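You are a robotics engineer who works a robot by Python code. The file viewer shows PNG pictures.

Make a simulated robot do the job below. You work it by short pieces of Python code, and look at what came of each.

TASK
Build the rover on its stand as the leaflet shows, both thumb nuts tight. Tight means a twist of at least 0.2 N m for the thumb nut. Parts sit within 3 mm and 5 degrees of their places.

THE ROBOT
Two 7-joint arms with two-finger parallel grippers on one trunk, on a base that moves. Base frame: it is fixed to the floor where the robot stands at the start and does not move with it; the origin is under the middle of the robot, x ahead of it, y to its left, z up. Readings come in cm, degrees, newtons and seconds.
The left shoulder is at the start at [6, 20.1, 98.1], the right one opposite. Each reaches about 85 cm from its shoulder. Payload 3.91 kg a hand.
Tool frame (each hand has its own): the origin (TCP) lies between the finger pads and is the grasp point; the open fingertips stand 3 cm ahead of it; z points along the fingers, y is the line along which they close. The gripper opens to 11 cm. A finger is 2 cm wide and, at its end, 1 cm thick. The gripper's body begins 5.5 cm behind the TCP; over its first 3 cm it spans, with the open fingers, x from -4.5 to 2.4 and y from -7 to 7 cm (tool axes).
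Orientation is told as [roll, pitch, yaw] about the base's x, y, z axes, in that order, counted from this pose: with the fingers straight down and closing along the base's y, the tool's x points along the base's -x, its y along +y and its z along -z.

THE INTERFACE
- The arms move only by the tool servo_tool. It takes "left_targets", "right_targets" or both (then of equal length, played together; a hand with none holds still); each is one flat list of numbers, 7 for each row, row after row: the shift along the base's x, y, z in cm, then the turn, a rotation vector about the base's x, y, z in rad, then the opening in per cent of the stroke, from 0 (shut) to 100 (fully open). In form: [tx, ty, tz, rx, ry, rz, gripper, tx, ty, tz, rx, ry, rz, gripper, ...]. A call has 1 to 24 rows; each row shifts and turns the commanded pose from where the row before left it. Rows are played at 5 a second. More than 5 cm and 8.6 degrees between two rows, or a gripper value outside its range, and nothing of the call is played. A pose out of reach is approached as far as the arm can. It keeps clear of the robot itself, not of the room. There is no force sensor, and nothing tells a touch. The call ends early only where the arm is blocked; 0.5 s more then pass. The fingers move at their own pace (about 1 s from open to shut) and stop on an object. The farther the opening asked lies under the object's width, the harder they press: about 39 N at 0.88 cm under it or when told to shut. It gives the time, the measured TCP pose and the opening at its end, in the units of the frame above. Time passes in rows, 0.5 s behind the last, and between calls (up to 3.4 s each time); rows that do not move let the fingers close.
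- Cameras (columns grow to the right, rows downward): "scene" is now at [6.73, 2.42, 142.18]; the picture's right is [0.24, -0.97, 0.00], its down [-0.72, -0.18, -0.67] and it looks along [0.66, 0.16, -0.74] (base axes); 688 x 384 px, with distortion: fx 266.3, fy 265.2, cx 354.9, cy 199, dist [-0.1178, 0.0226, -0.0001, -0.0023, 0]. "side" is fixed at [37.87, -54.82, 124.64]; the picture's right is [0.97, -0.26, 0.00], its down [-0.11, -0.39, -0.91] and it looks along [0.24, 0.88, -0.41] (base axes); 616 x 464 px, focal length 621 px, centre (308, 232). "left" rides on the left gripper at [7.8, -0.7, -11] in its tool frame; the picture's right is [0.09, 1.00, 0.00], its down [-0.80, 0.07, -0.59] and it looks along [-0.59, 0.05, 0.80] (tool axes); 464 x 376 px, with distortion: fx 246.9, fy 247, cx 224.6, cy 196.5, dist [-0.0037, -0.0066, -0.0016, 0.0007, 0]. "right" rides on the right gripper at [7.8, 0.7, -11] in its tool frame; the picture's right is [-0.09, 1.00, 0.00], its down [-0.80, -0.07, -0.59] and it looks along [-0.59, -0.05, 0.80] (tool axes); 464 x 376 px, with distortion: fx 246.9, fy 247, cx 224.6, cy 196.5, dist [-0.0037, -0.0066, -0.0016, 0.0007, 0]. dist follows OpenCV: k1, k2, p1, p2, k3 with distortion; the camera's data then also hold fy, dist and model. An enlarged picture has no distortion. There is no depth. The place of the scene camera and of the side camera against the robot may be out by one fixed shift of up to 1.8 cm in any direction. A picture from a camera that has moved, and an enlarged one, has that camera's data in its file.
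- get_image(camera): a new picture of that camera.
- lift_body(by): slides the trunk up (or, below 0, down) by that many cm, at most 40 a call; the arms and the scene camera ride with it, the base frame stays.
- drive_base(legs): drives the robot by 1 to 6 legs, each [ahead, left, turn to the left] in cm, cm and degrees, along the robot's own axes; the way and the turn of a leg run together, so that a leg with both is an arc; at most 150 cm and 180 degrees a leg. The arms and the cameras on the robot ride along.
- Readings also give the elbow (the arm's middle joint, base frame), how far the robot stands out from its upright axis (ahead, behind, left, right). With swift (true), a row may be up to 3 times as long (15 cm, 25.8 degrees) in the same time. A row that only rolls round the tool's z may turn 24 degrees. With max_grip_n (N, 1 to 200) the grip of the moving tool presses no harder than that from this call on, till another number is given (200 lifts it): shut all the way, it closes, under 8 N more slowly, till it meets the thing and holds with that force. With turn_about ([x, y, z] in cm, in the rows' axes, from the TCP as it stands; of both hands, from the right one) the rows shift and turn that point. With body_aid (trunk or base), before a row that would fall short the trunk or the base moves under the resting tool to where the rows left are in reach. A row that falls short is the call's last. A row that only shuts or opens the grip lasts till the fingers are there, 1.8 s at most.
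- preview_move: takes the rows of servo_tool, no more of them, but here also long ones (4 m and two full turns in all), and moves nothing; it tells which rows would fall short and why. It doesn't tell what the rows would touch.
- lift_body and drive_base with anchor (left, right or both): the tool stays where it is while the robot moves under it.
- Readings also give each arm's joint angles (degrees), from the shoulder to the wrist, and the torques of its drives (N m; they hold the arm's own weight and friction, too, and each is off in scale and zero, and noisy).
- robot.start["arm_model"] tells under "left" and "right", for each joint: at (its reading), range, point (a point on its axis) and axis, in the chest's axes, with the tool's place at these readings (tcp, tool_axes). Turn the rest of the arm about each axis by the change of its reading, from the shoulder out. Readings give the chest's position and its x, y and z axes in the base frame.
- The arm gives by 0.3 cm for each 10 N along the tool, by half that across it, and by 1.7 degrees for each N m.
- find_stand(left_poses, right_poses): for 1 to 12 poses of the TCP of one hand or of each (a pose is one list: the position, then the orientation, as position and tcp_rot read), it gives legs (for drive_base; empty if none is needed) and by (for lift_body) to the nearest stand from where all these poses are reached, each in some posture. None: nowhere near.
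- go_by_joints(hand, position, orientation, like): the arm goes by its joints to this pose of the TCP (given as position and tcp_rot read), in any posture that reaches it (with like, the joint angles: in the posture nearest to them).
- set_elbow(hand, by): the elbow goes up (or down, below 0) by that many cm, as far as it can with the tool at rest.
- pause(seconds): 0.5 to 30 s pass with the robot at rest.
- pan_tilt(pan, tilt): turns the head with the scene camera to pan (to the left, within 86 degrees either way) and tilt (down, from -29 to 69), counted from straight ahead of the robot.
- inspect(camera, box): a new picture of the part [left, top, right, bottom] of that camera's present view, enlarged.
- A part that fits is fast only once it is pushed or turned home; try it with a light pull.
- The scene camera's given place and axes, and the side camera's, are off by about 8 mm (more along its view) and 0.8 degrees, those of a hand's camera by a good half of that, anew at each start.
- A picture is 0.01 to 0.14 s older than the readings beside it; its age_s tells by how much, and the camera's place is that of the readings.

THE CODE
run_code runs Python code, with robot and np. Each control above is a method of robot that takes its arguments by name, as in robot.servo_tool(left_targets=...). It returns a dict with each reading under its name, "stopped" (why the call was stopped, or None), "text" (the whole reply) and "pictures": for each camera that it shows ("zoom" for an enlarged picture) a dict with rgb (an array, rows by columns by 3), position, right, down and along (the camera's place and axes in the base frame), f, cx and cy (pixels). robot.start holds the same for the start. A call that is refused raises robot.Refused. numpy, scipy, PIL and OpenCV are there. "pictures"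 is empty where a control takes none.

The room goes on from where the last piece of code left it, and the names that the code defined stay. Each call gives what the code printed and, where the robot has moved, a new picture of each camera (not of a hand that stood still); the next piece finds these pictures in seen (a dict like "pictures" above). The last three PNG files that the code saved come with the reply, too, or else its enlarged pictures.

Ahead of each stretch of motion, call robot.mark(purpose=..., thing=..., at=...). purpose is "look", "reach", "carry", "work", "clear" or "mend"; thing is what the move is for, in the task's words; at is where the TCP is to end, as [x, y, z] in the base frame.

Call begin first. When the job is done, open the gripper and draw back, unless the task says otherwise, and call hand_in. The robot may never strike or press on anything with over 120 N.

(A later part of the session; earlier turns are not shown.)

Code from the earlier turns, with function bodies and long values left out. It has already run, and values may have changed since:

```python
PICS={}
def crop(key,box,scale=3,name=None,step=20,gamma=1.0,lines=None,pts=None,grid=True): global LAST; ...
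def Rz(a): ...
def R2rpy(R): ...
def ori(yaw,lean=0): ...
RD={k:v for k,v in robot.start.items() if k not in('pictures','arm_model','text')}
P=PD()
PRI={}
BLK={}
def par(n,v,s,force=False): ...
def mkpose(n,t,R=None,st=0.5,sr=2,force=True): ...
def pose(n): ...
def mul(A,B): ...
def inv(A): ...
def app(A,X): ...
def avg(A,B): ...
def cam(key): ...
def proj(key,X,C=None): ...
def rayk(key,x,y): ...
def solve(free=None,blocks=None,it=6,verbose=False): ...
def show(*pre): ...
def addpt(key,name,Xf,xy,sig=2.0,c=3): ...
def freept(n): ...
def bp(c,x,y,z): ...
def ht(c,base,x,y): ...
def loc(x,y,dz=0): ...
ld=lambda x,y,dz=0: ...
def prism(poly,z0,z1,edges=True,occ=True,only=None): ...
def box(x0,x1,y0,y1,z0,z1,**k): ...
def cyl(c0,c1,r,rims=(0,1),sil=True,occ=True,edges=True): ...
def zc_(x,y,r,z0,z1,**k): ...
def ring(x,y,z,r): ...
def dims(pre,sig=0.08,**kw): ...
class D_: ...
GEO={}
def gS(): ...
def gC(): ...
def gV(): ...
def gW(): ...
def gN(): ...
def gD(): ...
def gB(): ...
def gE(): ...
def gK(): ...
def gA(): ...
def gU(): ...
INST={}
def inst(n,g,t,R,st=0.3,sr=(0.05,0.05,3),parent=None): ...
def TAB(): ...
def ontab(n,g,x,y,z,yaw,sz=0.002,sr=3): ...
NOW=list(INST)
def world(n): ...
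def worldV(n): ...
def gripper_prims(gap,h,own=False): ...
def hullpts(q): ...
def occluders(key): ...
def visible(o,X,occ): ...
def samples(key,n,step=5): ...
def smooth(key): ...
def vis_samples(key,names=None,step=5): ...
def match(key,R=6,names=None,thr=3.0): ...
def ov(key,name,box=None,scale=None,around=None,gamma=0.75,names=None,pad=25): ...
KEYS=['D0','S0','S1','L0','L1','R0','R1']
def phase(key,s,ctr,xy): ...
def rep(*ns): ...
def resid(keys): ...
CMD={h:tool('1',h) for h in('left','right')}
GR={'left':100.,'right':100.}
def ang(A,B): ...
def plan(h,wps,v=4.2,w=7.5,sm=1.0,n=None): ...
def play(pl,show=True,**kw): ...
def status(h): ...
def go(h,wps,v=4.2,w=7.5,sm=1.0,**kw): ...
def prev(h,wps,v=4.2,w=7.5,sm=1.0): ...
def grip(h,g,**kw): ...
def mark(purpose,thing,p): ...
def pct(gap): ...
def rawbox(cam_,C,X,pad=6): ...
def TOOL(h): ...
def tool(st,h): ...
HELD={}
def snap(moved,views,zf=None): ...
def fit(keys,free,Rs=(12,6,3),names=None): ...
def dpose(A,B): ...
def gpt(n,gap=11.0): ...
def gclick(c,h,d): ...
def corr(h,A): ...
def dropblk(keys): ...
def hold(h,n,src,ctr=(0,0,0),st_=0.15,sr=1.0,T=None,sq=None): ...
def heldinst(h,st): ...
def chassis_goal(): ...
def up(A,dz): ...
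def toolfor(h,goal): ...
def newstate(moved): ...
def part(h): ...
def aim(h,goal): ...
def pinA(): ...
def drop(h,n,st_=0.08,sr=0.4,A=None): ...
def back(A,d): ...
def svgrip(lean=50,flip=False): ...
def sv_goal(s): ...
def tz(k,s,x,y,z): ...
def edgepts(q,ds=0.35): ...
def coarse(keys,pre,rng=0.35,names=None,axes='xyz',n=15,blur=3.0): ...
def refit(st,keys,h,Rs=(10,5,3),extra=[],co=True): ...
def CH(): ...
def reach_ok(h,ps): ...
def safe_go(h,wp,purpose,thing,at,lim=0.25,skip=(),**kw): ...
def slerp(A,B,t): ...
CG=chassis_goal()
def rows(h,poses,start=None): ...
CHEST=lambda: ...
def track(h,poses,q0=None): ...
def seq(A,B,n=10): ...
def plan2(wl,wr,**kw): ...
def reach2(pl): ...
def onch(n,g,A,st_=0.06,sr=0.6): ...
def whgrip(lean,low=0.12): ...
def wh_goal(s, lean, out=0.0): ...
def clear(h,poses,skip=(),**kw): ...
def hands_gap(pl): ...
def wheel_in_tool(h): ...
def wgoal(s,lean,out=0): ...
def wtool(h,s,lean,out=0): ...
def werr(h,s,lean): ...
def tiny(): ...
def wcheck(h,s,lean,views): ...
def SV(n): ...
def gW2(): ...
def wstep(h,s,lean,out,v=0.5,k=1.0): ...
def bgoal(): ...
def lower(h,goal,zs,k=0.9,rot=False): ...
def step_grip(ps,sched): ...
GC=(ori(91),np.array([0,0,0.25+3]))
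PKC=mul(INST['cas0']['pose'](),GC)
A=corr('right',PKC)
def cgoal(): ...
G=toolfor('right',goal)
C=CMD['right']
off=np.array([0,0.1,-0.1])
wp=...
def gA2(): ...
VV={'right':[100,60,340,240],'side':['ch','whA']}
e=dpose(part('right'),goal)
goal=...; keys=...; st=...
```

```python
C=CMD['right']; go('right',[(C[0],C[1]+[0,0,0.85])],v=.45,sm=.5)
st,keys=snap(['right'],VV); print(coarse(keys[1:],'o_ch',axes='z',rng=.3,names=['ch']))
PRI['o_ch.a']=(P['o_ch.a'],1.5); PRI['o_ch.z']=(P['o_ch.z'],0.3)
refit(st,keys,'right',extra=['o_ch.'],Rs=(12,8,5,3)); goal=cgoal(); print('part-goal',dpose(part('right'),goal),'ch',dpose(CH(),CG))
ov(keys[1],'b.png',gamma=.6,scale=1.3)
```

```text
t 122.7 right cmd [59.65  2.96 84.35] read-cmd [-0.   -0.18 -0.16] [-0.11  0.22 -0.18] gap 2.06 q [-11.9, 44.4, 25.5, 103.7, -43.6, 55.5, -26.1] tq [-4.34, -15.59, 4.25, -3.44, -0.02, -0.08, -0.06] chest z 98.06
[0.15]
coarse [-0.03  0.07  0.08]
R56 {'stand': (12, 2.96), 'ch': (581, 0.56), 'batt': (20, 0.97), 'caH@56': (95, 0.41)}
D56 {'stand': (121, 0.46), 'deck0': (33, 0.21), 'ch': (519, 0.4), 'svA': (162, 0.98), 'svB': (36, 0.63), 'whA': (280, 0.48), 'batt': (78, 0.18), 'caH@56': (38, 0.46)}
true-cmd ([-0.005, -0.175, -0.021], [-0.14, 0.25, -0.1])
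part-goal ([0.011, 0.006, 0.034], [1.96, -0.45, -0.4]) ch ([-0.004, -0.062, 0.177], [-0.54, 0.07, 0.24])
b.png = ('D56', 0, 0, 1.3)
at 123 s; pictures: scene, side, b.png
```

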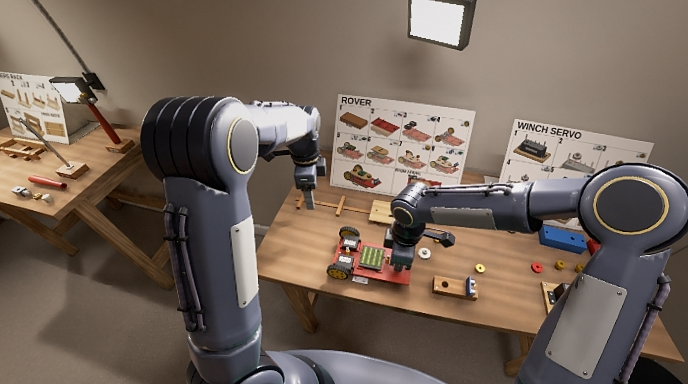

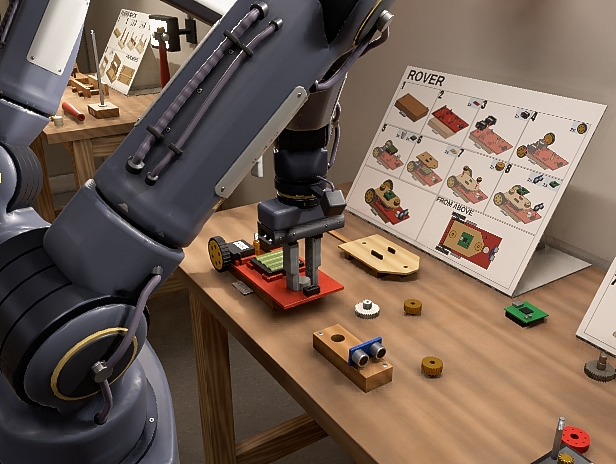

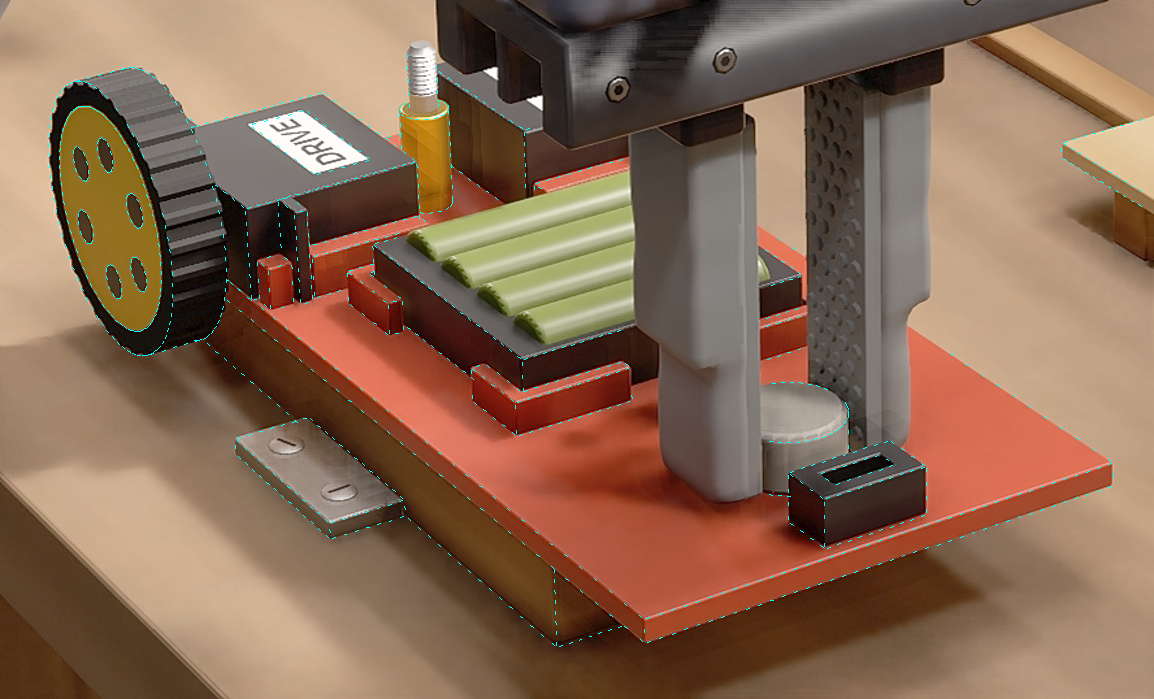

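```python
del HELD['right']; inst('cas','caster2',[0,P['dC.cy'],0.0],np.eye(3),0.03,(0.3,0.3,0),CH); NOW.append('cas')
C=CMD['right']; mark('clear','caster',C[1]+[0,0,5])
play({'right':[(C[0],C[1]+[-0.02,0.04,-0.25],0),(C[0],C[1]+[-0.02,0.04,-0.45],0),(C[0],C[1]+[-0.02,0.04,-0.45],pct(3.7)),(C[0],C[1]+[-0.02,0.04,-0.45],pct(3.7))]},show=False,max_grip_n=200)
mkpose('o_ch',CG[1]+[-0.02,0,0.05],CG[0],(0.08,0.08,0.04),(0.15,0.15,0.4))
GN=lambda yaw:(ori(yaw),np.array([0,0,-0.9+3])); PKN=mul((np.eye(3),INST['n20']['pose']()[1]),GN(185)); C=CMD['right']
wr=[(C[0],C[1]+[0,0,5.5],None,2.8),(PKN[0],PKN[1]+[0,0,7]),(PKN[0],PKN[1]+[0,0.1,2.2],None,2.2)]
GD=(ori(-90),np.array([0,0.3,-0.9+3])); PKD=mul(INST['deck0']['pose'](),GD)
wl=[(PKD[0],PKD[1]+[0,1,7]),(PKD[0],PKD[1]+[0.15,0,2.5],None,2.2)]
pr=plan('right',wr); pl_=step_grip(plan('left',wl),[(0,pct(9.8))]); pl={'right':pr,'left':[(*CMD['left'],pct(9.8))]*(len(pr)-len(pl_))+pl_}
b=clear('right',pl['right'],skip=('other hand',)); b2=clear('left',pl['left'],skip=('other hand',)); hg=hands_gap(pl); print(min(hg)); tiny()
if reach2(pl) and min(hg)>3 and all(v[0]>.1 for v in [*b.values(),*b2.values()]):
    mark('reach','deck',PKD[1]); play(pl)
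    st,keys=snap(['left','right'],{'left':[60,10,400,245],'side':['ch','whA'],'right':[100,10,400,240],'scene':['ch','whA','whB']})
    print(coarse(keys[2:3],'Tr_'+st)); refit(st,keys,'left',extra=['o_ch.','o_svA.','o_svB.','o_batt.']); print('tool-grasp',dpose(TOOL('left'),PKD),'ch',dpose(CH(),CG)); ov(keys[0],'a.png',scale=.5); ov(keys[3],'b.png',scale=1.8)
```

```text
19 rows; clearance {('stand', 'tip'): (0.47, 0.5), ('ch', 'tip'): (0.29, 0.5), ('cas', 'tip'): (0.71, 1.5), ('ch', 'finger'): (1.05, 0.5), ('cas', 'finger'): (0.93, 0.5)}
19 rows; clearance {}
15.5
t 128.9 right cmd [ 64.51 -18.69  83.83] read-cmd [-0.19 -0.16 -0.17] [ 0.16  0.42 -0.1 ] gap 3.66 q [30.7, 38.2, 41.9, 104.4, -52.8, 61.2, -146.3] tq [-4.5, -14.86, 4.46, -2.77, -0.05, -0.05, -0.03] chest z 98.01
t 128.9 left cmd [77.61  7.08 84.43] read-cmd [-0.15  0.11  0.08] [ 0.05  0.25 -0.04] gap 9.78 q [-30.5, 61.1, -24.1, 63.0, 1.9, 64.6, -73.1] tq [-3.8, -13.53, 0.35, -5.98, -0.02, 0.07, 0.08] chest z 98.01
[-0.04  0.15  0.11]
coarse [-0.22  0.12  0.14]
L57 {'deck0': (557, 0.75)}
D57 {'stand': (129, 0.45), 'deck0': (33, 0.21), 'ch': (633, 0.42), 'svA': (22, 0.36), 'svB': (114, 0.62), 'whA': (37, 0.52), 'whB': (41, 0.81), 'batt': (126, 0.36), 'cas': (86, 0.56)}
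R57 {'n20': (123, 0.88), 'block': (95, 0.96), 'sen0': (18, 0.9)}
S57 {'stand': (84, 0.21), 'deck0': (63, 0.08), 'ch': (504, 0.33), 'svA': (109, 0.44), 'svB': (127, 0.52), 'whA': (241, 0.37), 'whB': (114, 0.36), 'batt': (139, 0.39), 'cas': (47, 0.13)}
true-cmd ([-0.356, 0.259, 0.193], [-0.04, 0.35, 0.05])
tool-grasp ([-0.206, 0.259, 2.693], [-0.04, 0.35, 0.05]) ch ([0.007, 0.004, 0.06], [0.02, 0.03, 0.16])
a.png = ('L57', 0, 0, 0.5)
b.png = ('S57', 0, 0, 1.8)
at 129 s; pictures: scene, right, left, side, t.png, a.png, b.png
```

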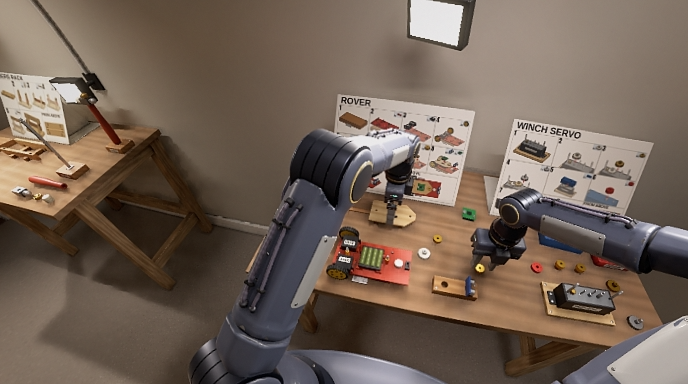

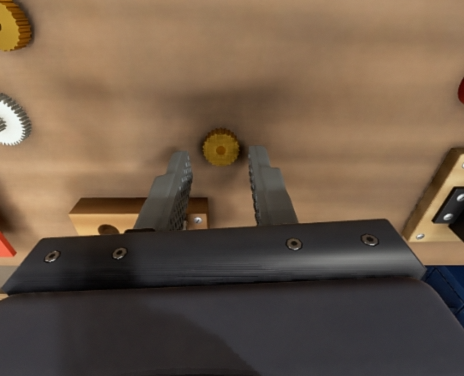

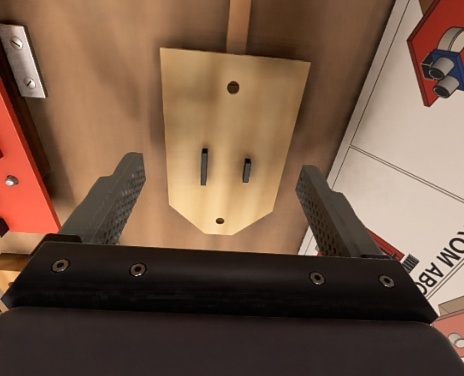

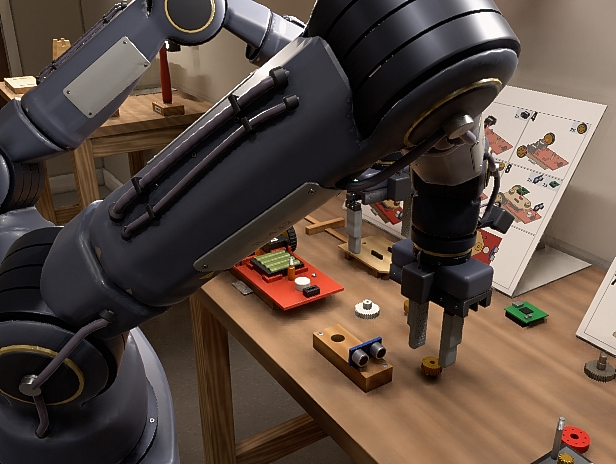

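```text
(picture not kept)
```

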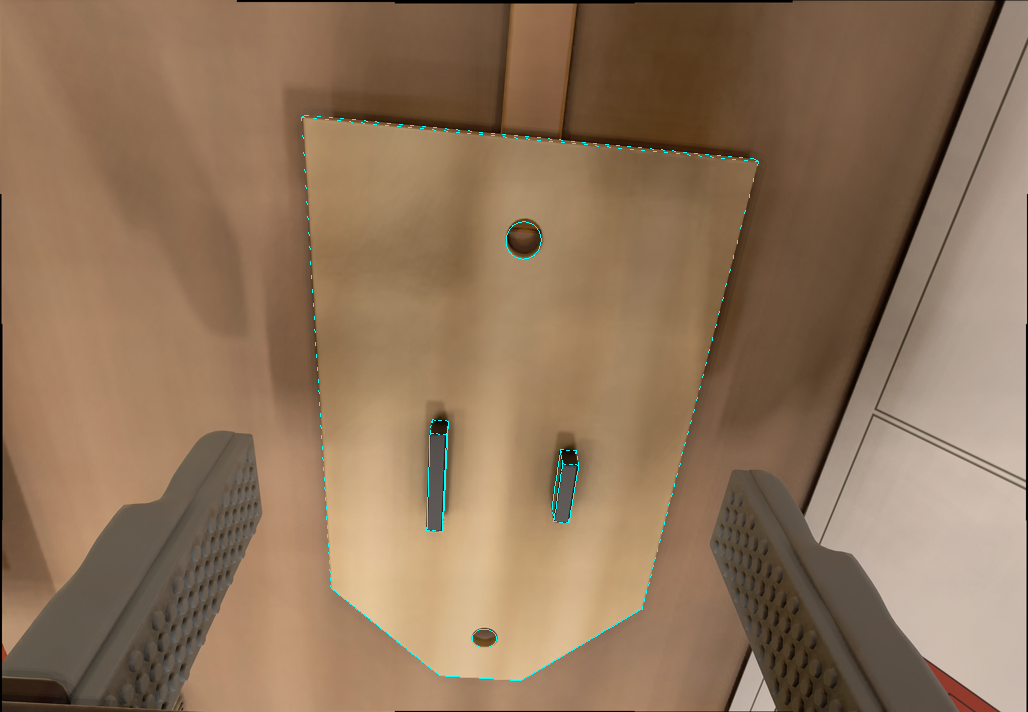

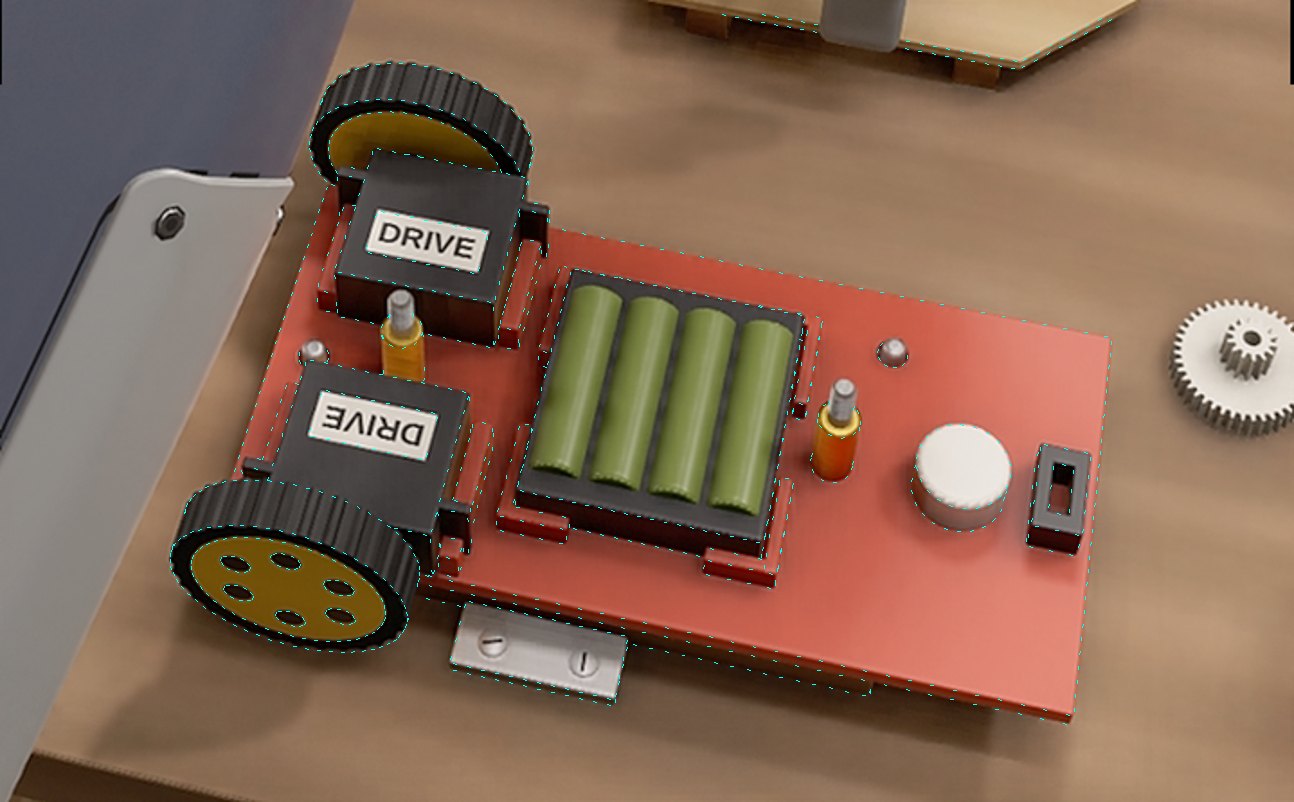

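```python
for R_ in(7,4,3):
    match('L57',R_); solve(free=['dD','o_deck0','Tl_57.'],blocks=[b for b in BLK if b[1]=='e' and b[2]=='deck0' and b[0] in KEYS+['L57']],it=3)
show('dD'); rep('deck0'); print(dpose(TOOL('left'),CMD['left']))
PKD=mul(INST['deck0']['pose'](),GD); A=corr('left',PKD); go('left',[A],v=1.3,sm=.6); grip('left',0,max_grip_n=30)
hold('left','dkH','deck0',T=PKD,sq=(1,0,0))
st,keys=snap(['left'],{'left':[110,30,350,245]})
print(coarse(keys,'o_dkH',names=['dkH'],rng=.3)); fit(keys,['o_dkH'],Rs=(10,6,3)); print('grip',dpose(inv(pose('o_dkH')),GD)); ov(keys[0],'a.png',scale=.6)
```

```text
dD .w=4.164(0.004) .y0=6.953(0.006) .y1=-3.792(0.009) .y2=-6.772(0.007) .nx=1.186(0.011) .t=0.349(0.007) .hy=5.221(0.008) .hr=0.335(0.005) .ax=-1.487(0.004) .al=1.275(0.004) .bx=1.492(0.004) .bl=0.776(0.004) .aw=0.189(0.002) .ah=0.696(0.005)
deck0 [77.474, 6.779, 79.828] [0.05, -0.05, 0.91]
([-0.363, 0.252, 0.203], [0.07, 0.29, 0.07])
t 130.2 left cmd [77.83  6.83 81.73] read-cmd [-0.08 -0.04 -0.04] [0.11 0.54 0.06] gap 9.78 q [-29.4, 64.0, -23.4, 62.4, 1.9, 62.1, -72.9] tq [-4.22, -13.97, 0.41, -5.82, 0.0, 0.07, 0.09] chest z 98.01
t 131.3 left cmd [77.83  6.83 81.73] read-cmd [-0.08 -0.   -0.09] [0.12 0.14 0.06] gap 8.25 q [-29.4, 63.7, -23.4, 63.0, 1.9, 61.4, -72.9] tq [-4.57, -13.92, 0.33, -6.03, 0.05, 0.06, 0.1] chest z 98.01
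[ 0.06  0.   -0.08]
L58 {'dkH@58': (498, 0.52)}
grip ([-0.013, -0.044, -0.08], [-0.1, -0.2, 0.15])
a.png = ('L58', 0, 0, 0.6)
at 131 s; pictures: scene, left, side, a.png
```

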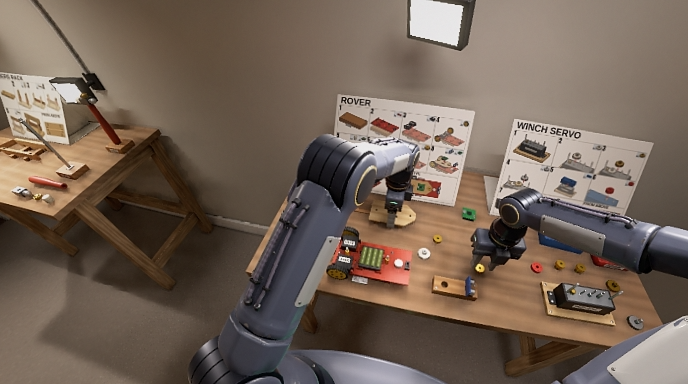

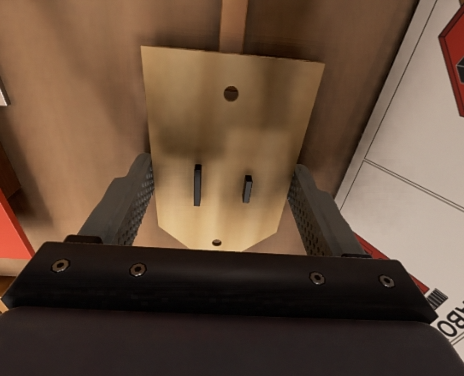

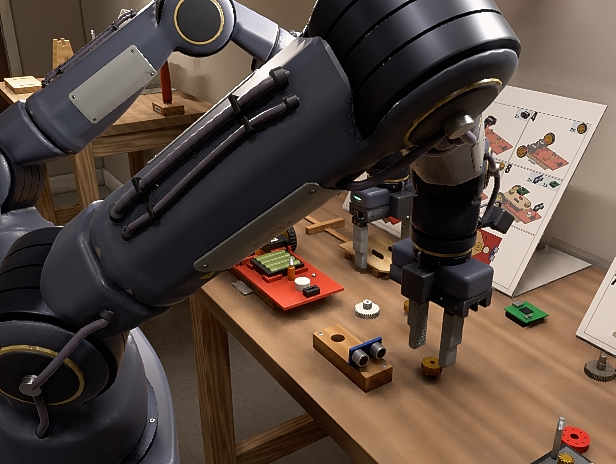

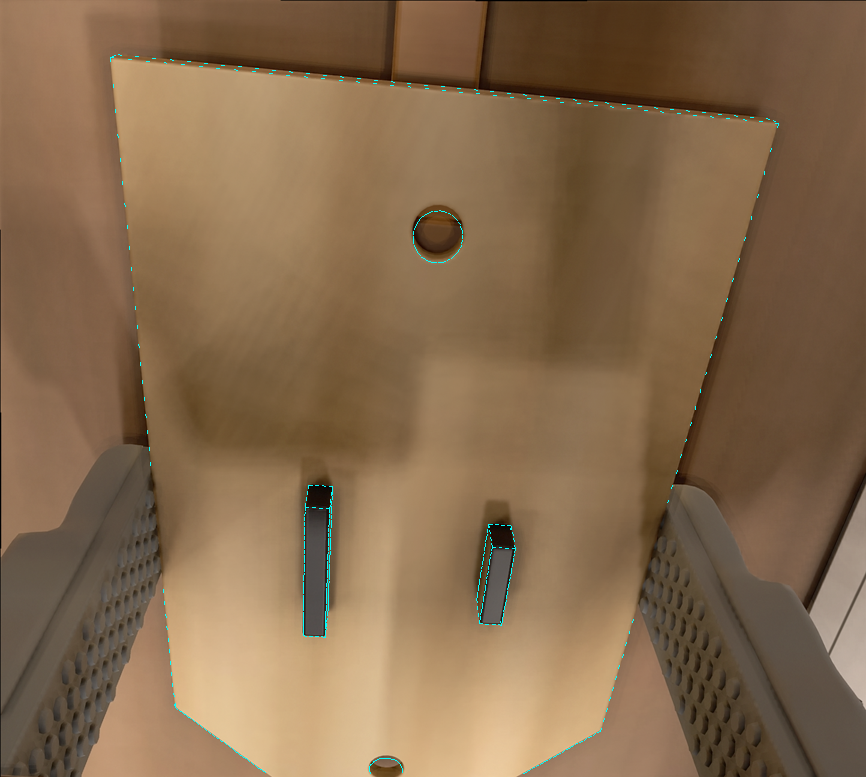

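```python
def dgoal(): return mul(CH(),(np.eye(3),np.array([0,(P['dC.s1']+P['dC.s2'])/2,P['dC.sh']+P['dD.t']])))
goal=dgoal(); G=toolfor('left',goal); C=CMD['left']; off=np.array([0.22,-0.06,-0.15])
wp=[(C[0],C[1]+[-1,0,8.3],None,3),(G[0],G[1]+off+[0.8,0,4.6]),(G[0],G[1]+off+[0,0,3.0],None,1.8),(G[0],G[1]+off+[0,0,1.85],None,1.0)]; tiny()
if safe_go('left',wp,'carry','deck',G[1],lim=.15):
    VD={'left':[40,10,420,245],'side':['dkH','ch'],'scene':['dkH','ch','whA']}
    st,keys=snap(['left'],VD); PICS[keys[1]]['mask']=[(0,0,330,270)]
    refit(st,keys,'left',extra=['o_dkH']); print('part-goal',dpose(part('left'),goal)); print('grip',dpose(inv(pose('o_dkH')),GD))
    def stud(i,z=3.5): return app(CH(),[0,P['dC.s%d'%i],z])
    q=proj(keys[0],stud(1))[0]; hz=app(inv(part('left')),stud(1))[2]
    crop(keys[0],[q[0]-90,q[1]-90,q[0]+90,q[1]+90],3,'c.png',pts=[q,proj(keys[0],app(part('left'),[0,P['dD.hy'],hz]))[0]],gamma=.7)
    ov(keys[0],'a.png',gamma=.7,scale=.5); ov(keys[1],'b.png',gamma=.6,scale=1.2)
```

```text
11 rows; clearance {('table', 'tip'): (0.95, 0.5), ('whB', 'held'): (0.88, 9.5), ('ch', 'held'): (0.42, 11.0)}
t 134.0 left cmd [59.69 11.22 87.07] read-cmd [-0.14  0.25  0.15] [0.22 0.23 0.24] gap 8.25 q [-45.5, 34.7, -29.2, 108.6, -3.9, 47.2, -66.3] tq [-2.58, -7.82, 0.41, -5.19, 0.03, 0.07, 0.12] chest z 97.97
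coarse [-0.03 -0.03 -0.02]
L59 {'ch': (483, 0.43), 'svA': (185, 0.8), 'svB': (164, 0.88), 'whA': (40, 0.51), 'whB': (127, 0.92), 'dkH@59': (507, 0.57)}
D59 {'stand': (129, 0.47), 'ch': (547, 0.46), 'svA': (13, 0.45), 'whA': (18, 0.54), 'batt': (98, 0.43), 'cas': (85, 0.51), 'dkH@59': (183, 0.27)}
S59 {'stand': (82, 0.31), 'ch': (273, 0.34), 'svA': (52, 0.52), 'whA': (232, 0.35), 'whB': (49, 0.36), 'batt': (34, 0.34), 'cas': (49, 0.22), 'dkH@59': (186, 0.32)}
true-cmd ([-0.13, 0.199, 0.124], [0.22, 0.23, 0.21])
part-goal ([0.084, 0.15, 1.824], [0.22, 0.17, 0.26])
grip ([-0.012, -0.048, -0.081], [-0.09, -0.15, 0.1])
c.png = ('L59', 1058, 427, 3)
a.png = ('L59', 0, 0, 0.5)
b.png = ('D59', 0, 0, 1.2)
at 134 s; pictures: scene, left, side, c.png, a.png, b.png
```

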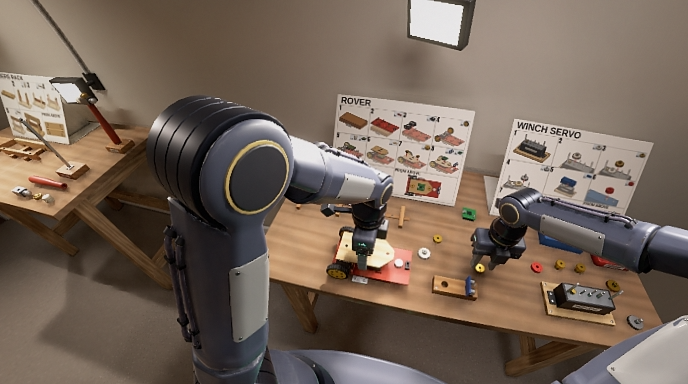

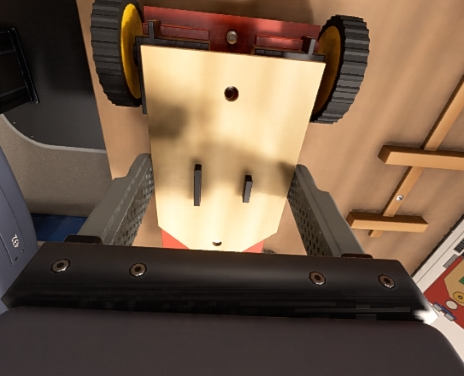

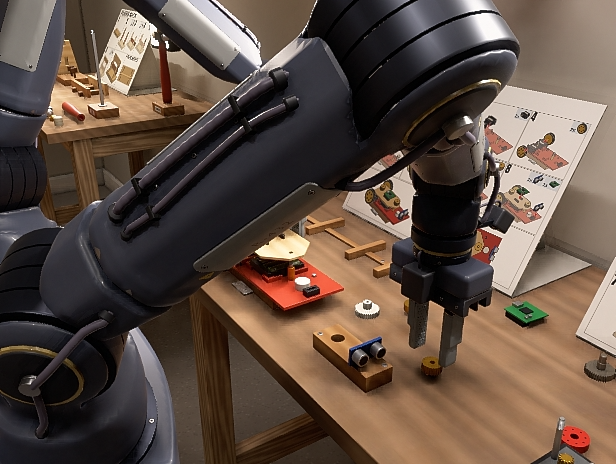

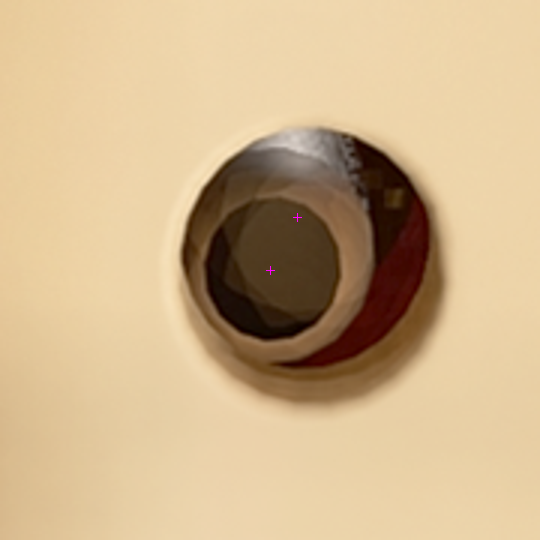

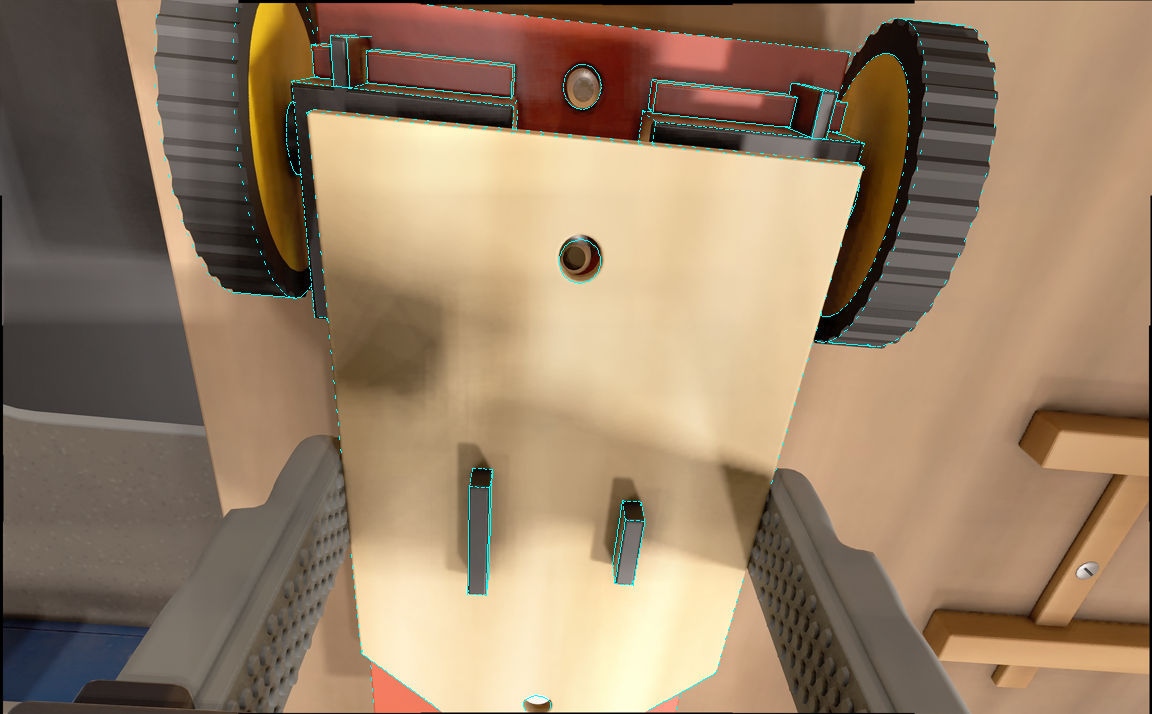

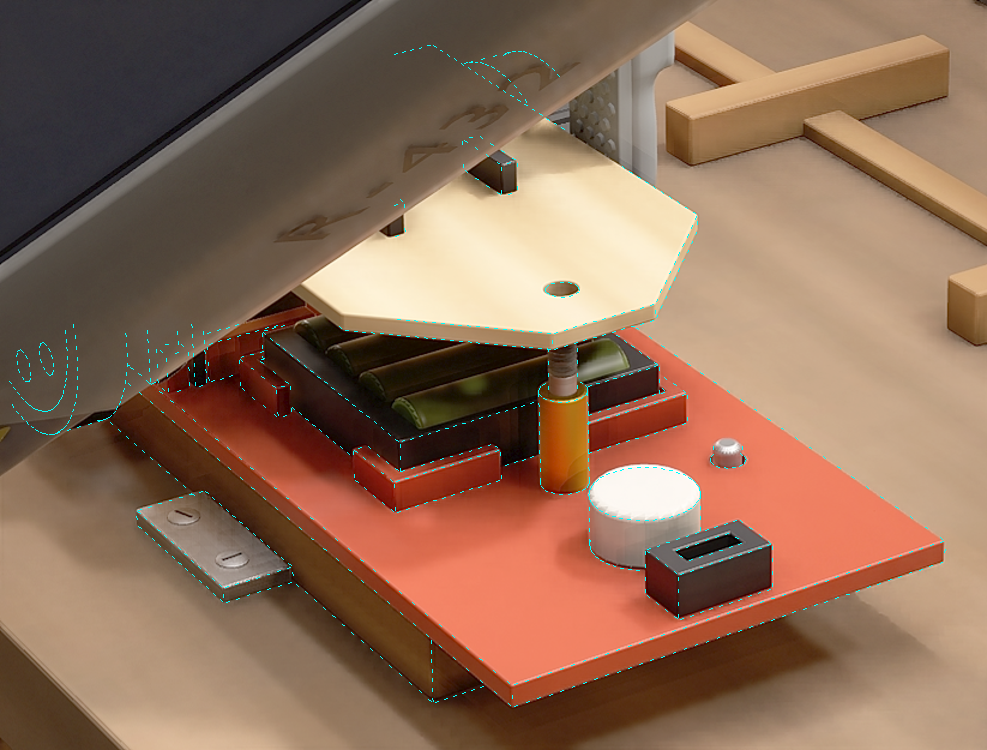

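```python
def dlook(extra=[]):
    global st,keys,goal
    st,keys=snap(['left'],{'left':[60,10,400,245],'side':['dkH','ch']}); PICS[keys[1]]['mask']=[(0,0,330,270),(0,0,480,120)]
    refit(st,keys,'left',extra=extra); goal=dgoal(); e=dpose(part('left'),goal); print('part-goal',e,'ch',dpose(CH(),CG)); return e
lower('left',goal,[1.7,1.55],k=0.8,rot=True); e=dlook()
if np.hypot(*e[0][:2])<0.075:
    lower('left',goal,[1.4,1.15,0.9],k=0.7); e=dlook(['o_ch.'])
    if e[0][2]<1.1:
        lower('left',goal,[0.5,0.1,-0.2],k=0.5); e=dlook(['o_ch.','o_dkH'])
ov(keys[0],'a.png',gamma=.7,scale=.5); ov(keys[1],'b.png',gamma=.6,scale=1.2)
```

```text
t 134.8 left cmd [59.62 11.11 86.8 ] read-cmd [-0.35  0.13  0.18] [ 0.05  0.29 -0.  ] gap 8.25 q [-45.3, 34.6, -28.8, 109.1, -3.7, 46.6, -66.8] tq [-2.33, -7.63, 0.64, -4.84, -0.01, -0.09, 0.14] chest z 97.97
coarse [0.12 0.07 0.08]
L60 {'ch': (471, 0.52), 'svA': (191, 0.76), 'svB': (208, 1.01), 'whA': (40, 0.65), 'whB': (115, 1.27), 'dkH@60': (505, 0.56)}
D60 {'stand': (125, 0.39), 'ch': (535, 0.44), 'svA': (15, 0.44), 'whA': (19, 0.67), 'batt': (92, 0.4), 'cas': (85, 0.51), 'dkH@60': (171, 0.32)}
true-cmd ([-0.164, 0.165, 0.33], [-0.04, 0.37, -0.02])
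part-goal ([-0.023, -0.013, 1.758], [-0.27, 0.14, -0.22]) ch ([0.007, 0.004, 0.06], [0.02, 0.03, 0.16])
t 135.7 left cmd [59.64 11.11 85.94] read-cmd [-0.13  0.12  0.12] [ 0.04  0.39 -0.  ] gap 8.25 q [-44.4, 35.6, -28.4, 109.4, -3.5, 45.1, -67.1] tq [-2.63, -7.72, 0.08, -4.92, -0.17, 0.11, 0.17] chest z 97.97
coarse [-0.03  0.03  0.23]
L61 {'ch': (486, 0.55), 'svA': (190, 0.69), 'svB': (218, 0.76), 'whA': (40, 0.9), 'whB': (108, 1.61), 'dkH@61': (526, 0.57)}
D61 {'stand': (125, 0.47), 'ch': (488, 0.44), 'svA': (6, 0.58), 'whA': (18, 0.8), 'batt': (71, 0.63), 'cas': (85, 0.5), 'dkH@61': (169, 0.33)}
true-cmd ([-0.185, 0.22, 0.341], [-0.11, 0.38, 0.02])
part-goal ([-0.021, 0.026, 0.903], [-0.38, 0.2, -0.22]) ch ([0.003, 0.029, 0.067], [0.06, -0.02, 0.19])
t 136.6 left cmd [59.65 11.1  84.84] read-cmd [-0.14  0.15  0.52] [ 0.15  0.29 -0.  ] gap 8.25 q [-43.9, 36.7, -28.1, 109.7, -3.3, 43.7, -67.1] tq [-1.45, -6.11, 0.33, -4.08, -0.05, -0.24, 0.04] chest z 98.05
coarse [-0.12  0.05  0.02]
L62 {'stand': (22, 0.05), 'ch': (523, 0.58), 'svA': (209, 0.79), 'svB': (228, 0.77), 'whA': (45, 1.03), 'whB': (77, 1.48), 'dkH@62': (513, 0.58)}
D62 {'stand': (125, 0.45), 'ch': (423, 0.37), 'whA': (17, 0.52), 'batt': (38, 0.67), 'cas': (86, 0.56), 'dkH@62': (181, 0.29)}
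true-cmd ([-0.194, 0.152, 0.6], [0.05, 0.35, -0.01])
part-goal ([-0.02, -0.051, 0.056], [0.01, 0.13, -0.2]) ch ([0.003, 0.028, 0.067], [0.03, 0.0, 0.16])
a.png = ('L62', 0, 0, 0.5)
b.png = ('D62', 0, 0, 1.2)
at 137 s; pictures: scene, left, side, a.png, b.png
```

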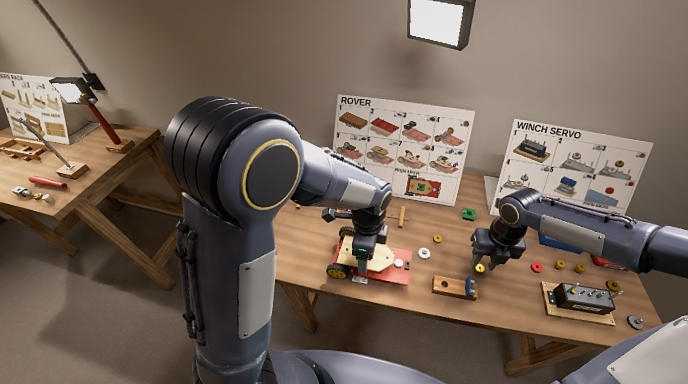

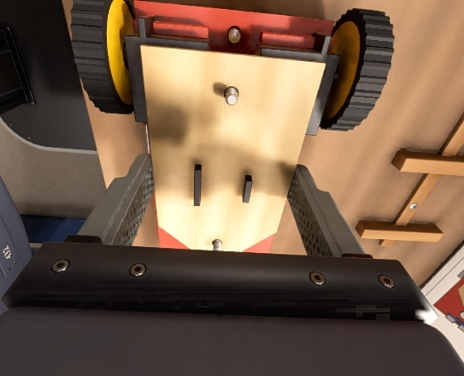

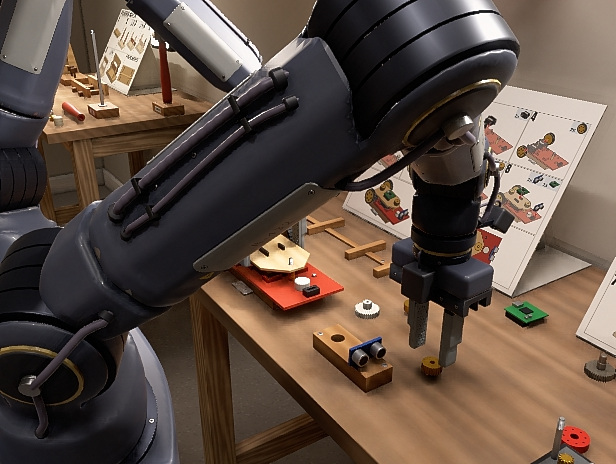

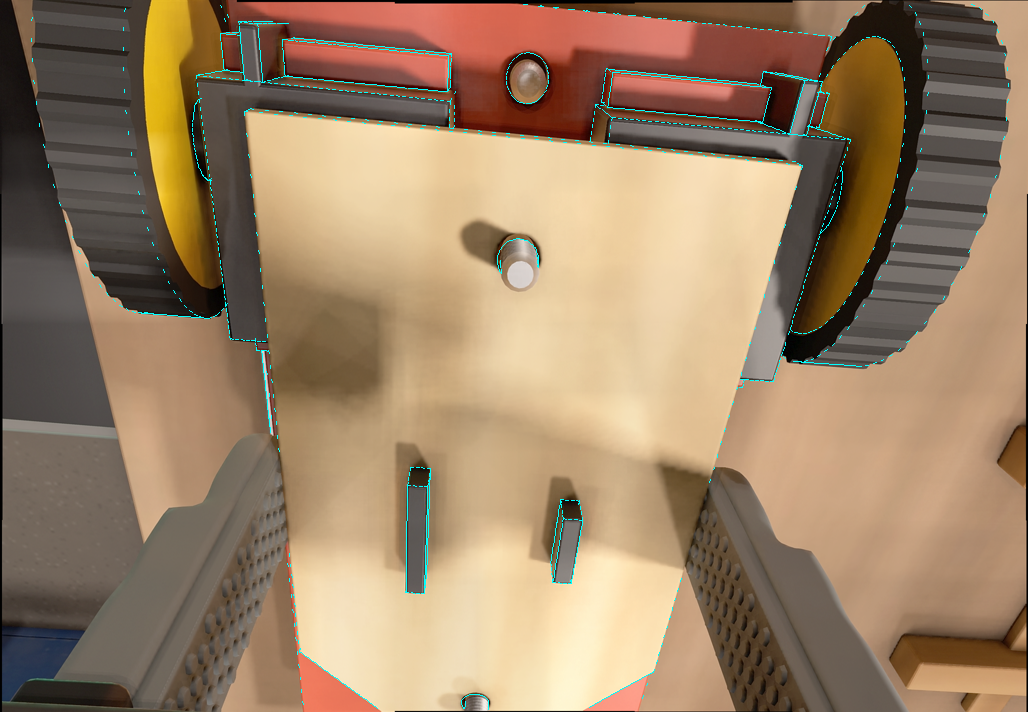

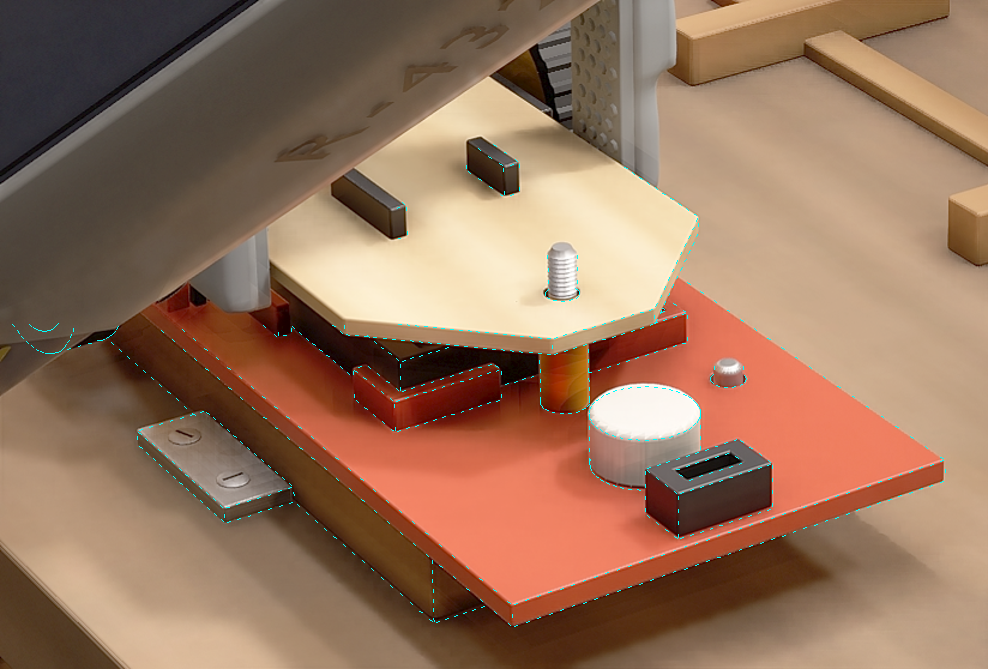

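```python
A=part('left'); del HELD['left']; onch('deck','deck',A)
C=CMD['left']; mark('clear','deck',C[1]+[0,0,5])
play({'left':[(C[0],C[1]+[0,0,0.27],pct(9.6))]*3},show=False,max_grip_n=200)
C=CMD['left']; PARK=(ori(-89,20),np.array([59.5,36,91.]))
wl=[(C[0],C[1]+[0,0,5.5],None,2.8),(PARK[0],PARK[1])]; ps=plan('left',wl); b=clear('left',ps)
PKN=mul((np.eye(3),INST['n20']['pose']()[1]),GN(185)); A=corr('right',PKN); pr=plan('right',[A],v=1.1,sm=.7)
pl={'left':ps,'right':[(*CMD['right'],GR['right'])]*(len(ps)-len(pr))+pr}; tiny()
if reach2(pl) and all(v[0]>.1 for v in b.values()):
    mark('reach','thumb nut',PKN[1]); play(pl); grip('right',0,max_grip_n=25)
    hold('right','n2H','n20',T=PKN,sr=0.5)
    st,keys=snap(['left','right'],{'right':[150,100,300,230],'side':['n2H'],'left':['ch','whA','whB','deck']})
    print(coarse(keys[2:],'Tl_'+st),coarse(keys[:2],'o_n2H',names=['n2H'],rng=.3))
    refit(st,keys,'right',extra=['o_n2H','o_deck.'],co=False); print('grip',dpose(inv(pose('o_n2H')),GN(185)),'deck',dpose(INST['deck']['pose'](),dgoal())); rep('n2H@'+st); ov(keys[0],'a.png',scale=.9); ov(keys[2],'b.png',scale=1.2,gamma=.7)
```

```text
10 rows; clearance {('ch', 'tip'): (1.14, 0.5), ('deck', 'tip'): (0.43, 1.0), ('deck', 'finger'): (0.71, 0.5)}
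t 140.1 left cmd [59.5 36.  91. ] read-cmd [-0.26  0.26  0.31] [ 0.19  0.47 -0.17] gap 9.59 q [-4.6, 18.6, -33.3, 100.2, 10.9, 64.5, -121.6] tq [-2.68, -7.49, 1.19, -4.98, 0.16, 0.09, 0.19] chest z 97.93
t 140.1 right cmd [ 64.73 -18.75  81.75] read-cmd [-0.29 -0.1  -0.07] [-0.1   0.29  0.06] gap 3.66 q [30.2, 40.3, 39.9, 105.0, -55.7, 58.6, -144.6] tq [-4.6, -15.27, 4.57, -2.52, -0.04, -0.08, -0.03] chest z 97.93
t 141.3 right cmd [ 64.73 -18.75  81.75] read-cmd [-0.29 -0.31 -0.06] [-0.11  0.39  0.06] gap 2.36 q [30.2, 40.4, 39.9, 104.8, -55.6, 58.8, -144.8] tq [-4.06, -15.66, 4.85, -2.78, 0.0, 0.0, -0.09] chest z 97.93
[-0.02  0.07  0.15] [ 0.02 -0.02 -0.03]
R63 {'block': (4, 0.27), 'n2H@63': (98, 0.89)}
D63 {'block': (44, 0.32), 'sen0': (18, 0.78), 'n2H@63': (74, 0.66)}
L63 {'stand': (66, 0.46), 'ch': (352, 0.47), 'svA': (172, 0.37), 'svB': (170, 0.69), 'whA': (92, 1.11), 'whB': (152, 1.37), 'deck': (157, 0.27)}
true-cmd ([-0.282, -0.151, -0.033], [-0.04, 0.45, 0.07])
grip ([-0.016, -0.002, 0.016], [0.01, -0.13, 0.0]) deck ([0.025, -0.058, 0.066], [-0.24, -0.04, -0.25])
n2H@63 [64.462, -18.909, 79.601] [-0.24, 0.16, 0.11]
a.png = ('R63', 0, 0, 0.9)
b.png = ('L63', 0, 0, 1.2)
at 141 s; pictures: scene, right, left, side, t.png, a.png, b.png
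```

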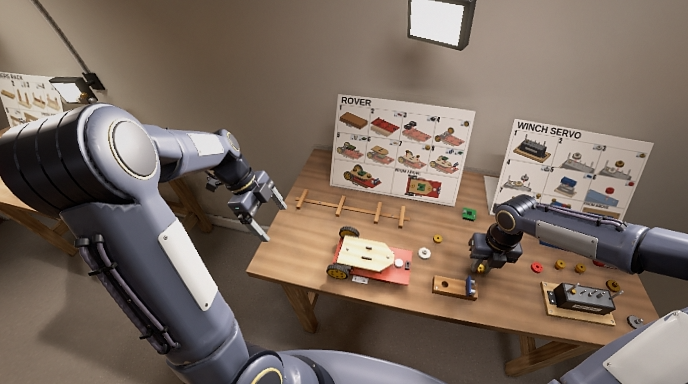

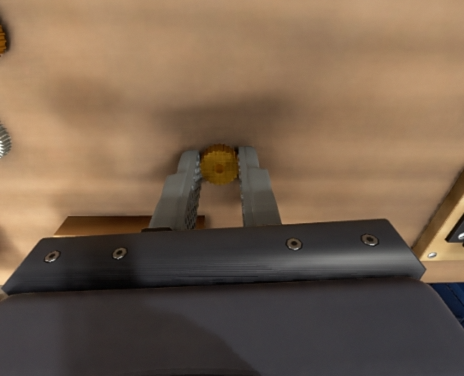

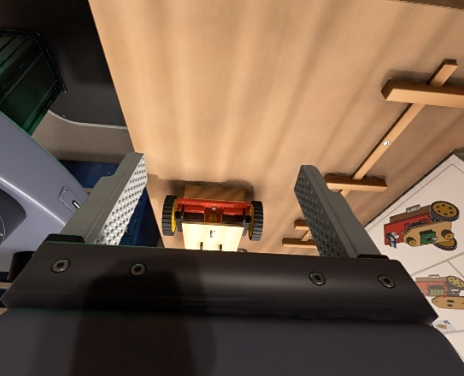

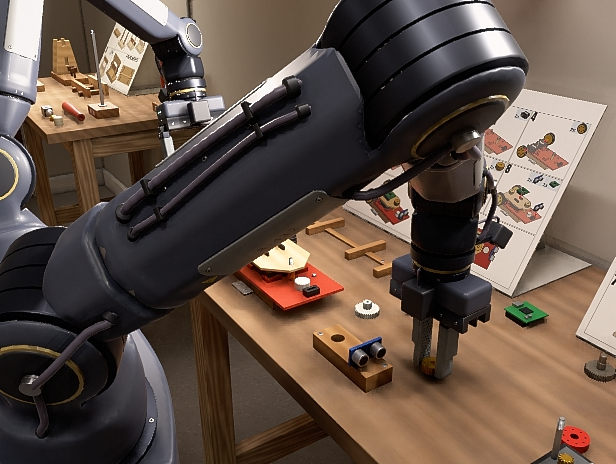

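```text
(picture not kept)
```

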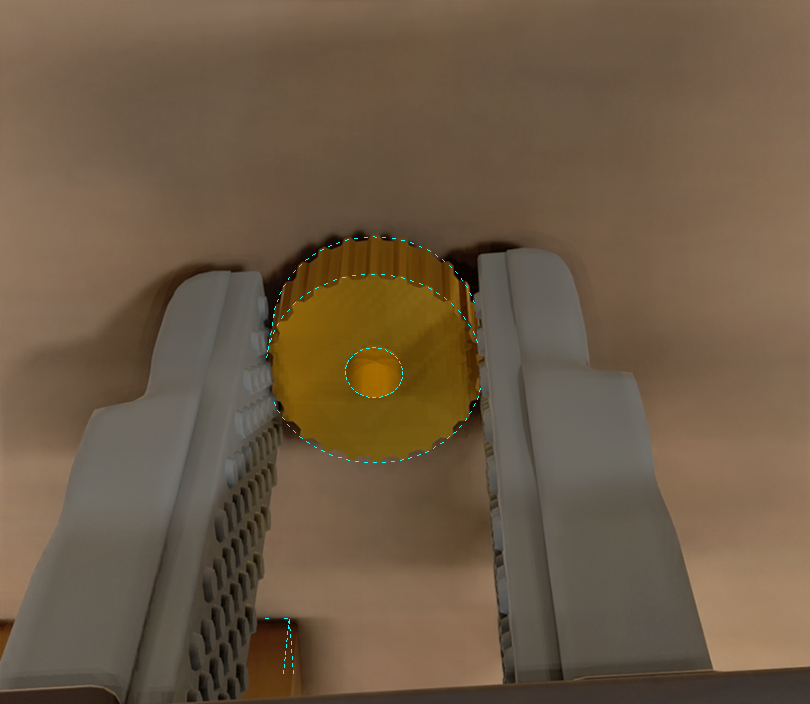

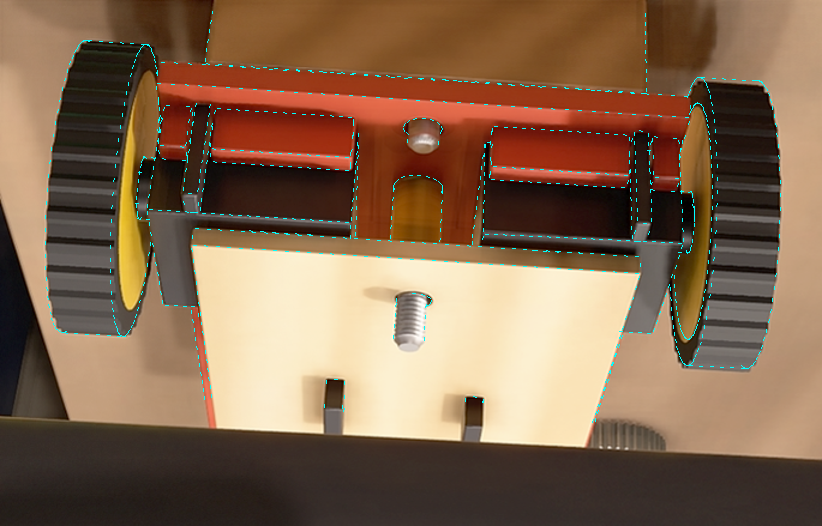

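```python
import inspect as _I
print({k:v for k,v in RD.items()})
print(CMD['right'][1],R2rpy(CMD['right'][0]),GR, HELD)
print('TOOL',TOOL('right')[1],'part',part('right')[1], R2rpy(part('right')[0]))
print('studs',stud(1),stud(2))
robot.get_image(camera='scene')
from PIL import Image
for c in ['scene','side','right']:
    p=robot.get_image(camera=c)['pictures'][c]
    Image.fromarray(p['rgb']).resize((p['rgb'].shape[1]*2,p['rgb'].shape[0]*2),Image.LANCZOS).save('v_%s.png'%c)
```

```text
{'stopped': None, 't': 141.3, 'left_position': [45.97, 52.17, 91.17], 'left_tcp_rot': [-0.3, -19.8, -71.8], 'left_finger_gap': 9.59, 'left_joint angles': [-4.5, 18.8, -33.3, 100.1, 10.9, 64.4, -121.6], 'left_joint torques': [-2.25, -7.29, 1.1, -5.11, 0.22, 0.19, 0.12], 'left_elbow': [23.74, 42.63, 128.43], 'right_position': [67.2, 0.85, 81.69], 'right_tcp_rot': [0.3, 0.0, -157.7], 'right_finger_gap': 2.36, 'right_joint angles': [30.2, 40.4, 39.9, 104.8, -55.6, 58.8, -144.8], 'right_joint torques': [-4.06, -15.66, 4.85, -2.78, 0.0, 0.0, -0.09], 'right_elbow': [52.27, -21.53, 118.61], 'trunk travel left (down, up)': [-42.5, 16.5], 'robot x, y, heading': [16.95, 8.22, 17.4], 'stands out': [55.9, 28.7, 46.9, 47.3], 'chest position': [17.2, 8.57, 97.93], 'chest axes': [[0.9533, 0.3019, -0.0019], [-0.3019, 0.9533, -0.0001], [0.0018, 0.0006, 1.0]], 'head pan, tilt': [13.8, 47.5], "left joints allow a turn about the tool's z of": [50.0, -340.0], "right joints allow a turn about the tool's z of": [360.0, -30.0]}
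[ 64.73 -18.75  81.75] [   0.23    0.4  -174.96] {'left': 87.27272727272727, 'right': 0} {'right': ('n2H', 'nut')}
TOOL [ 64.45 -18.9   81.72] part [ 64.46 -18.91  79.6 ] [-179.76   -0.16 -179.89]
studs [59.39 16.27 84.45] [59.59  5.82 84.43]
at 141 s; pictures: v_scene.png, v_side.png, v_right.png
```

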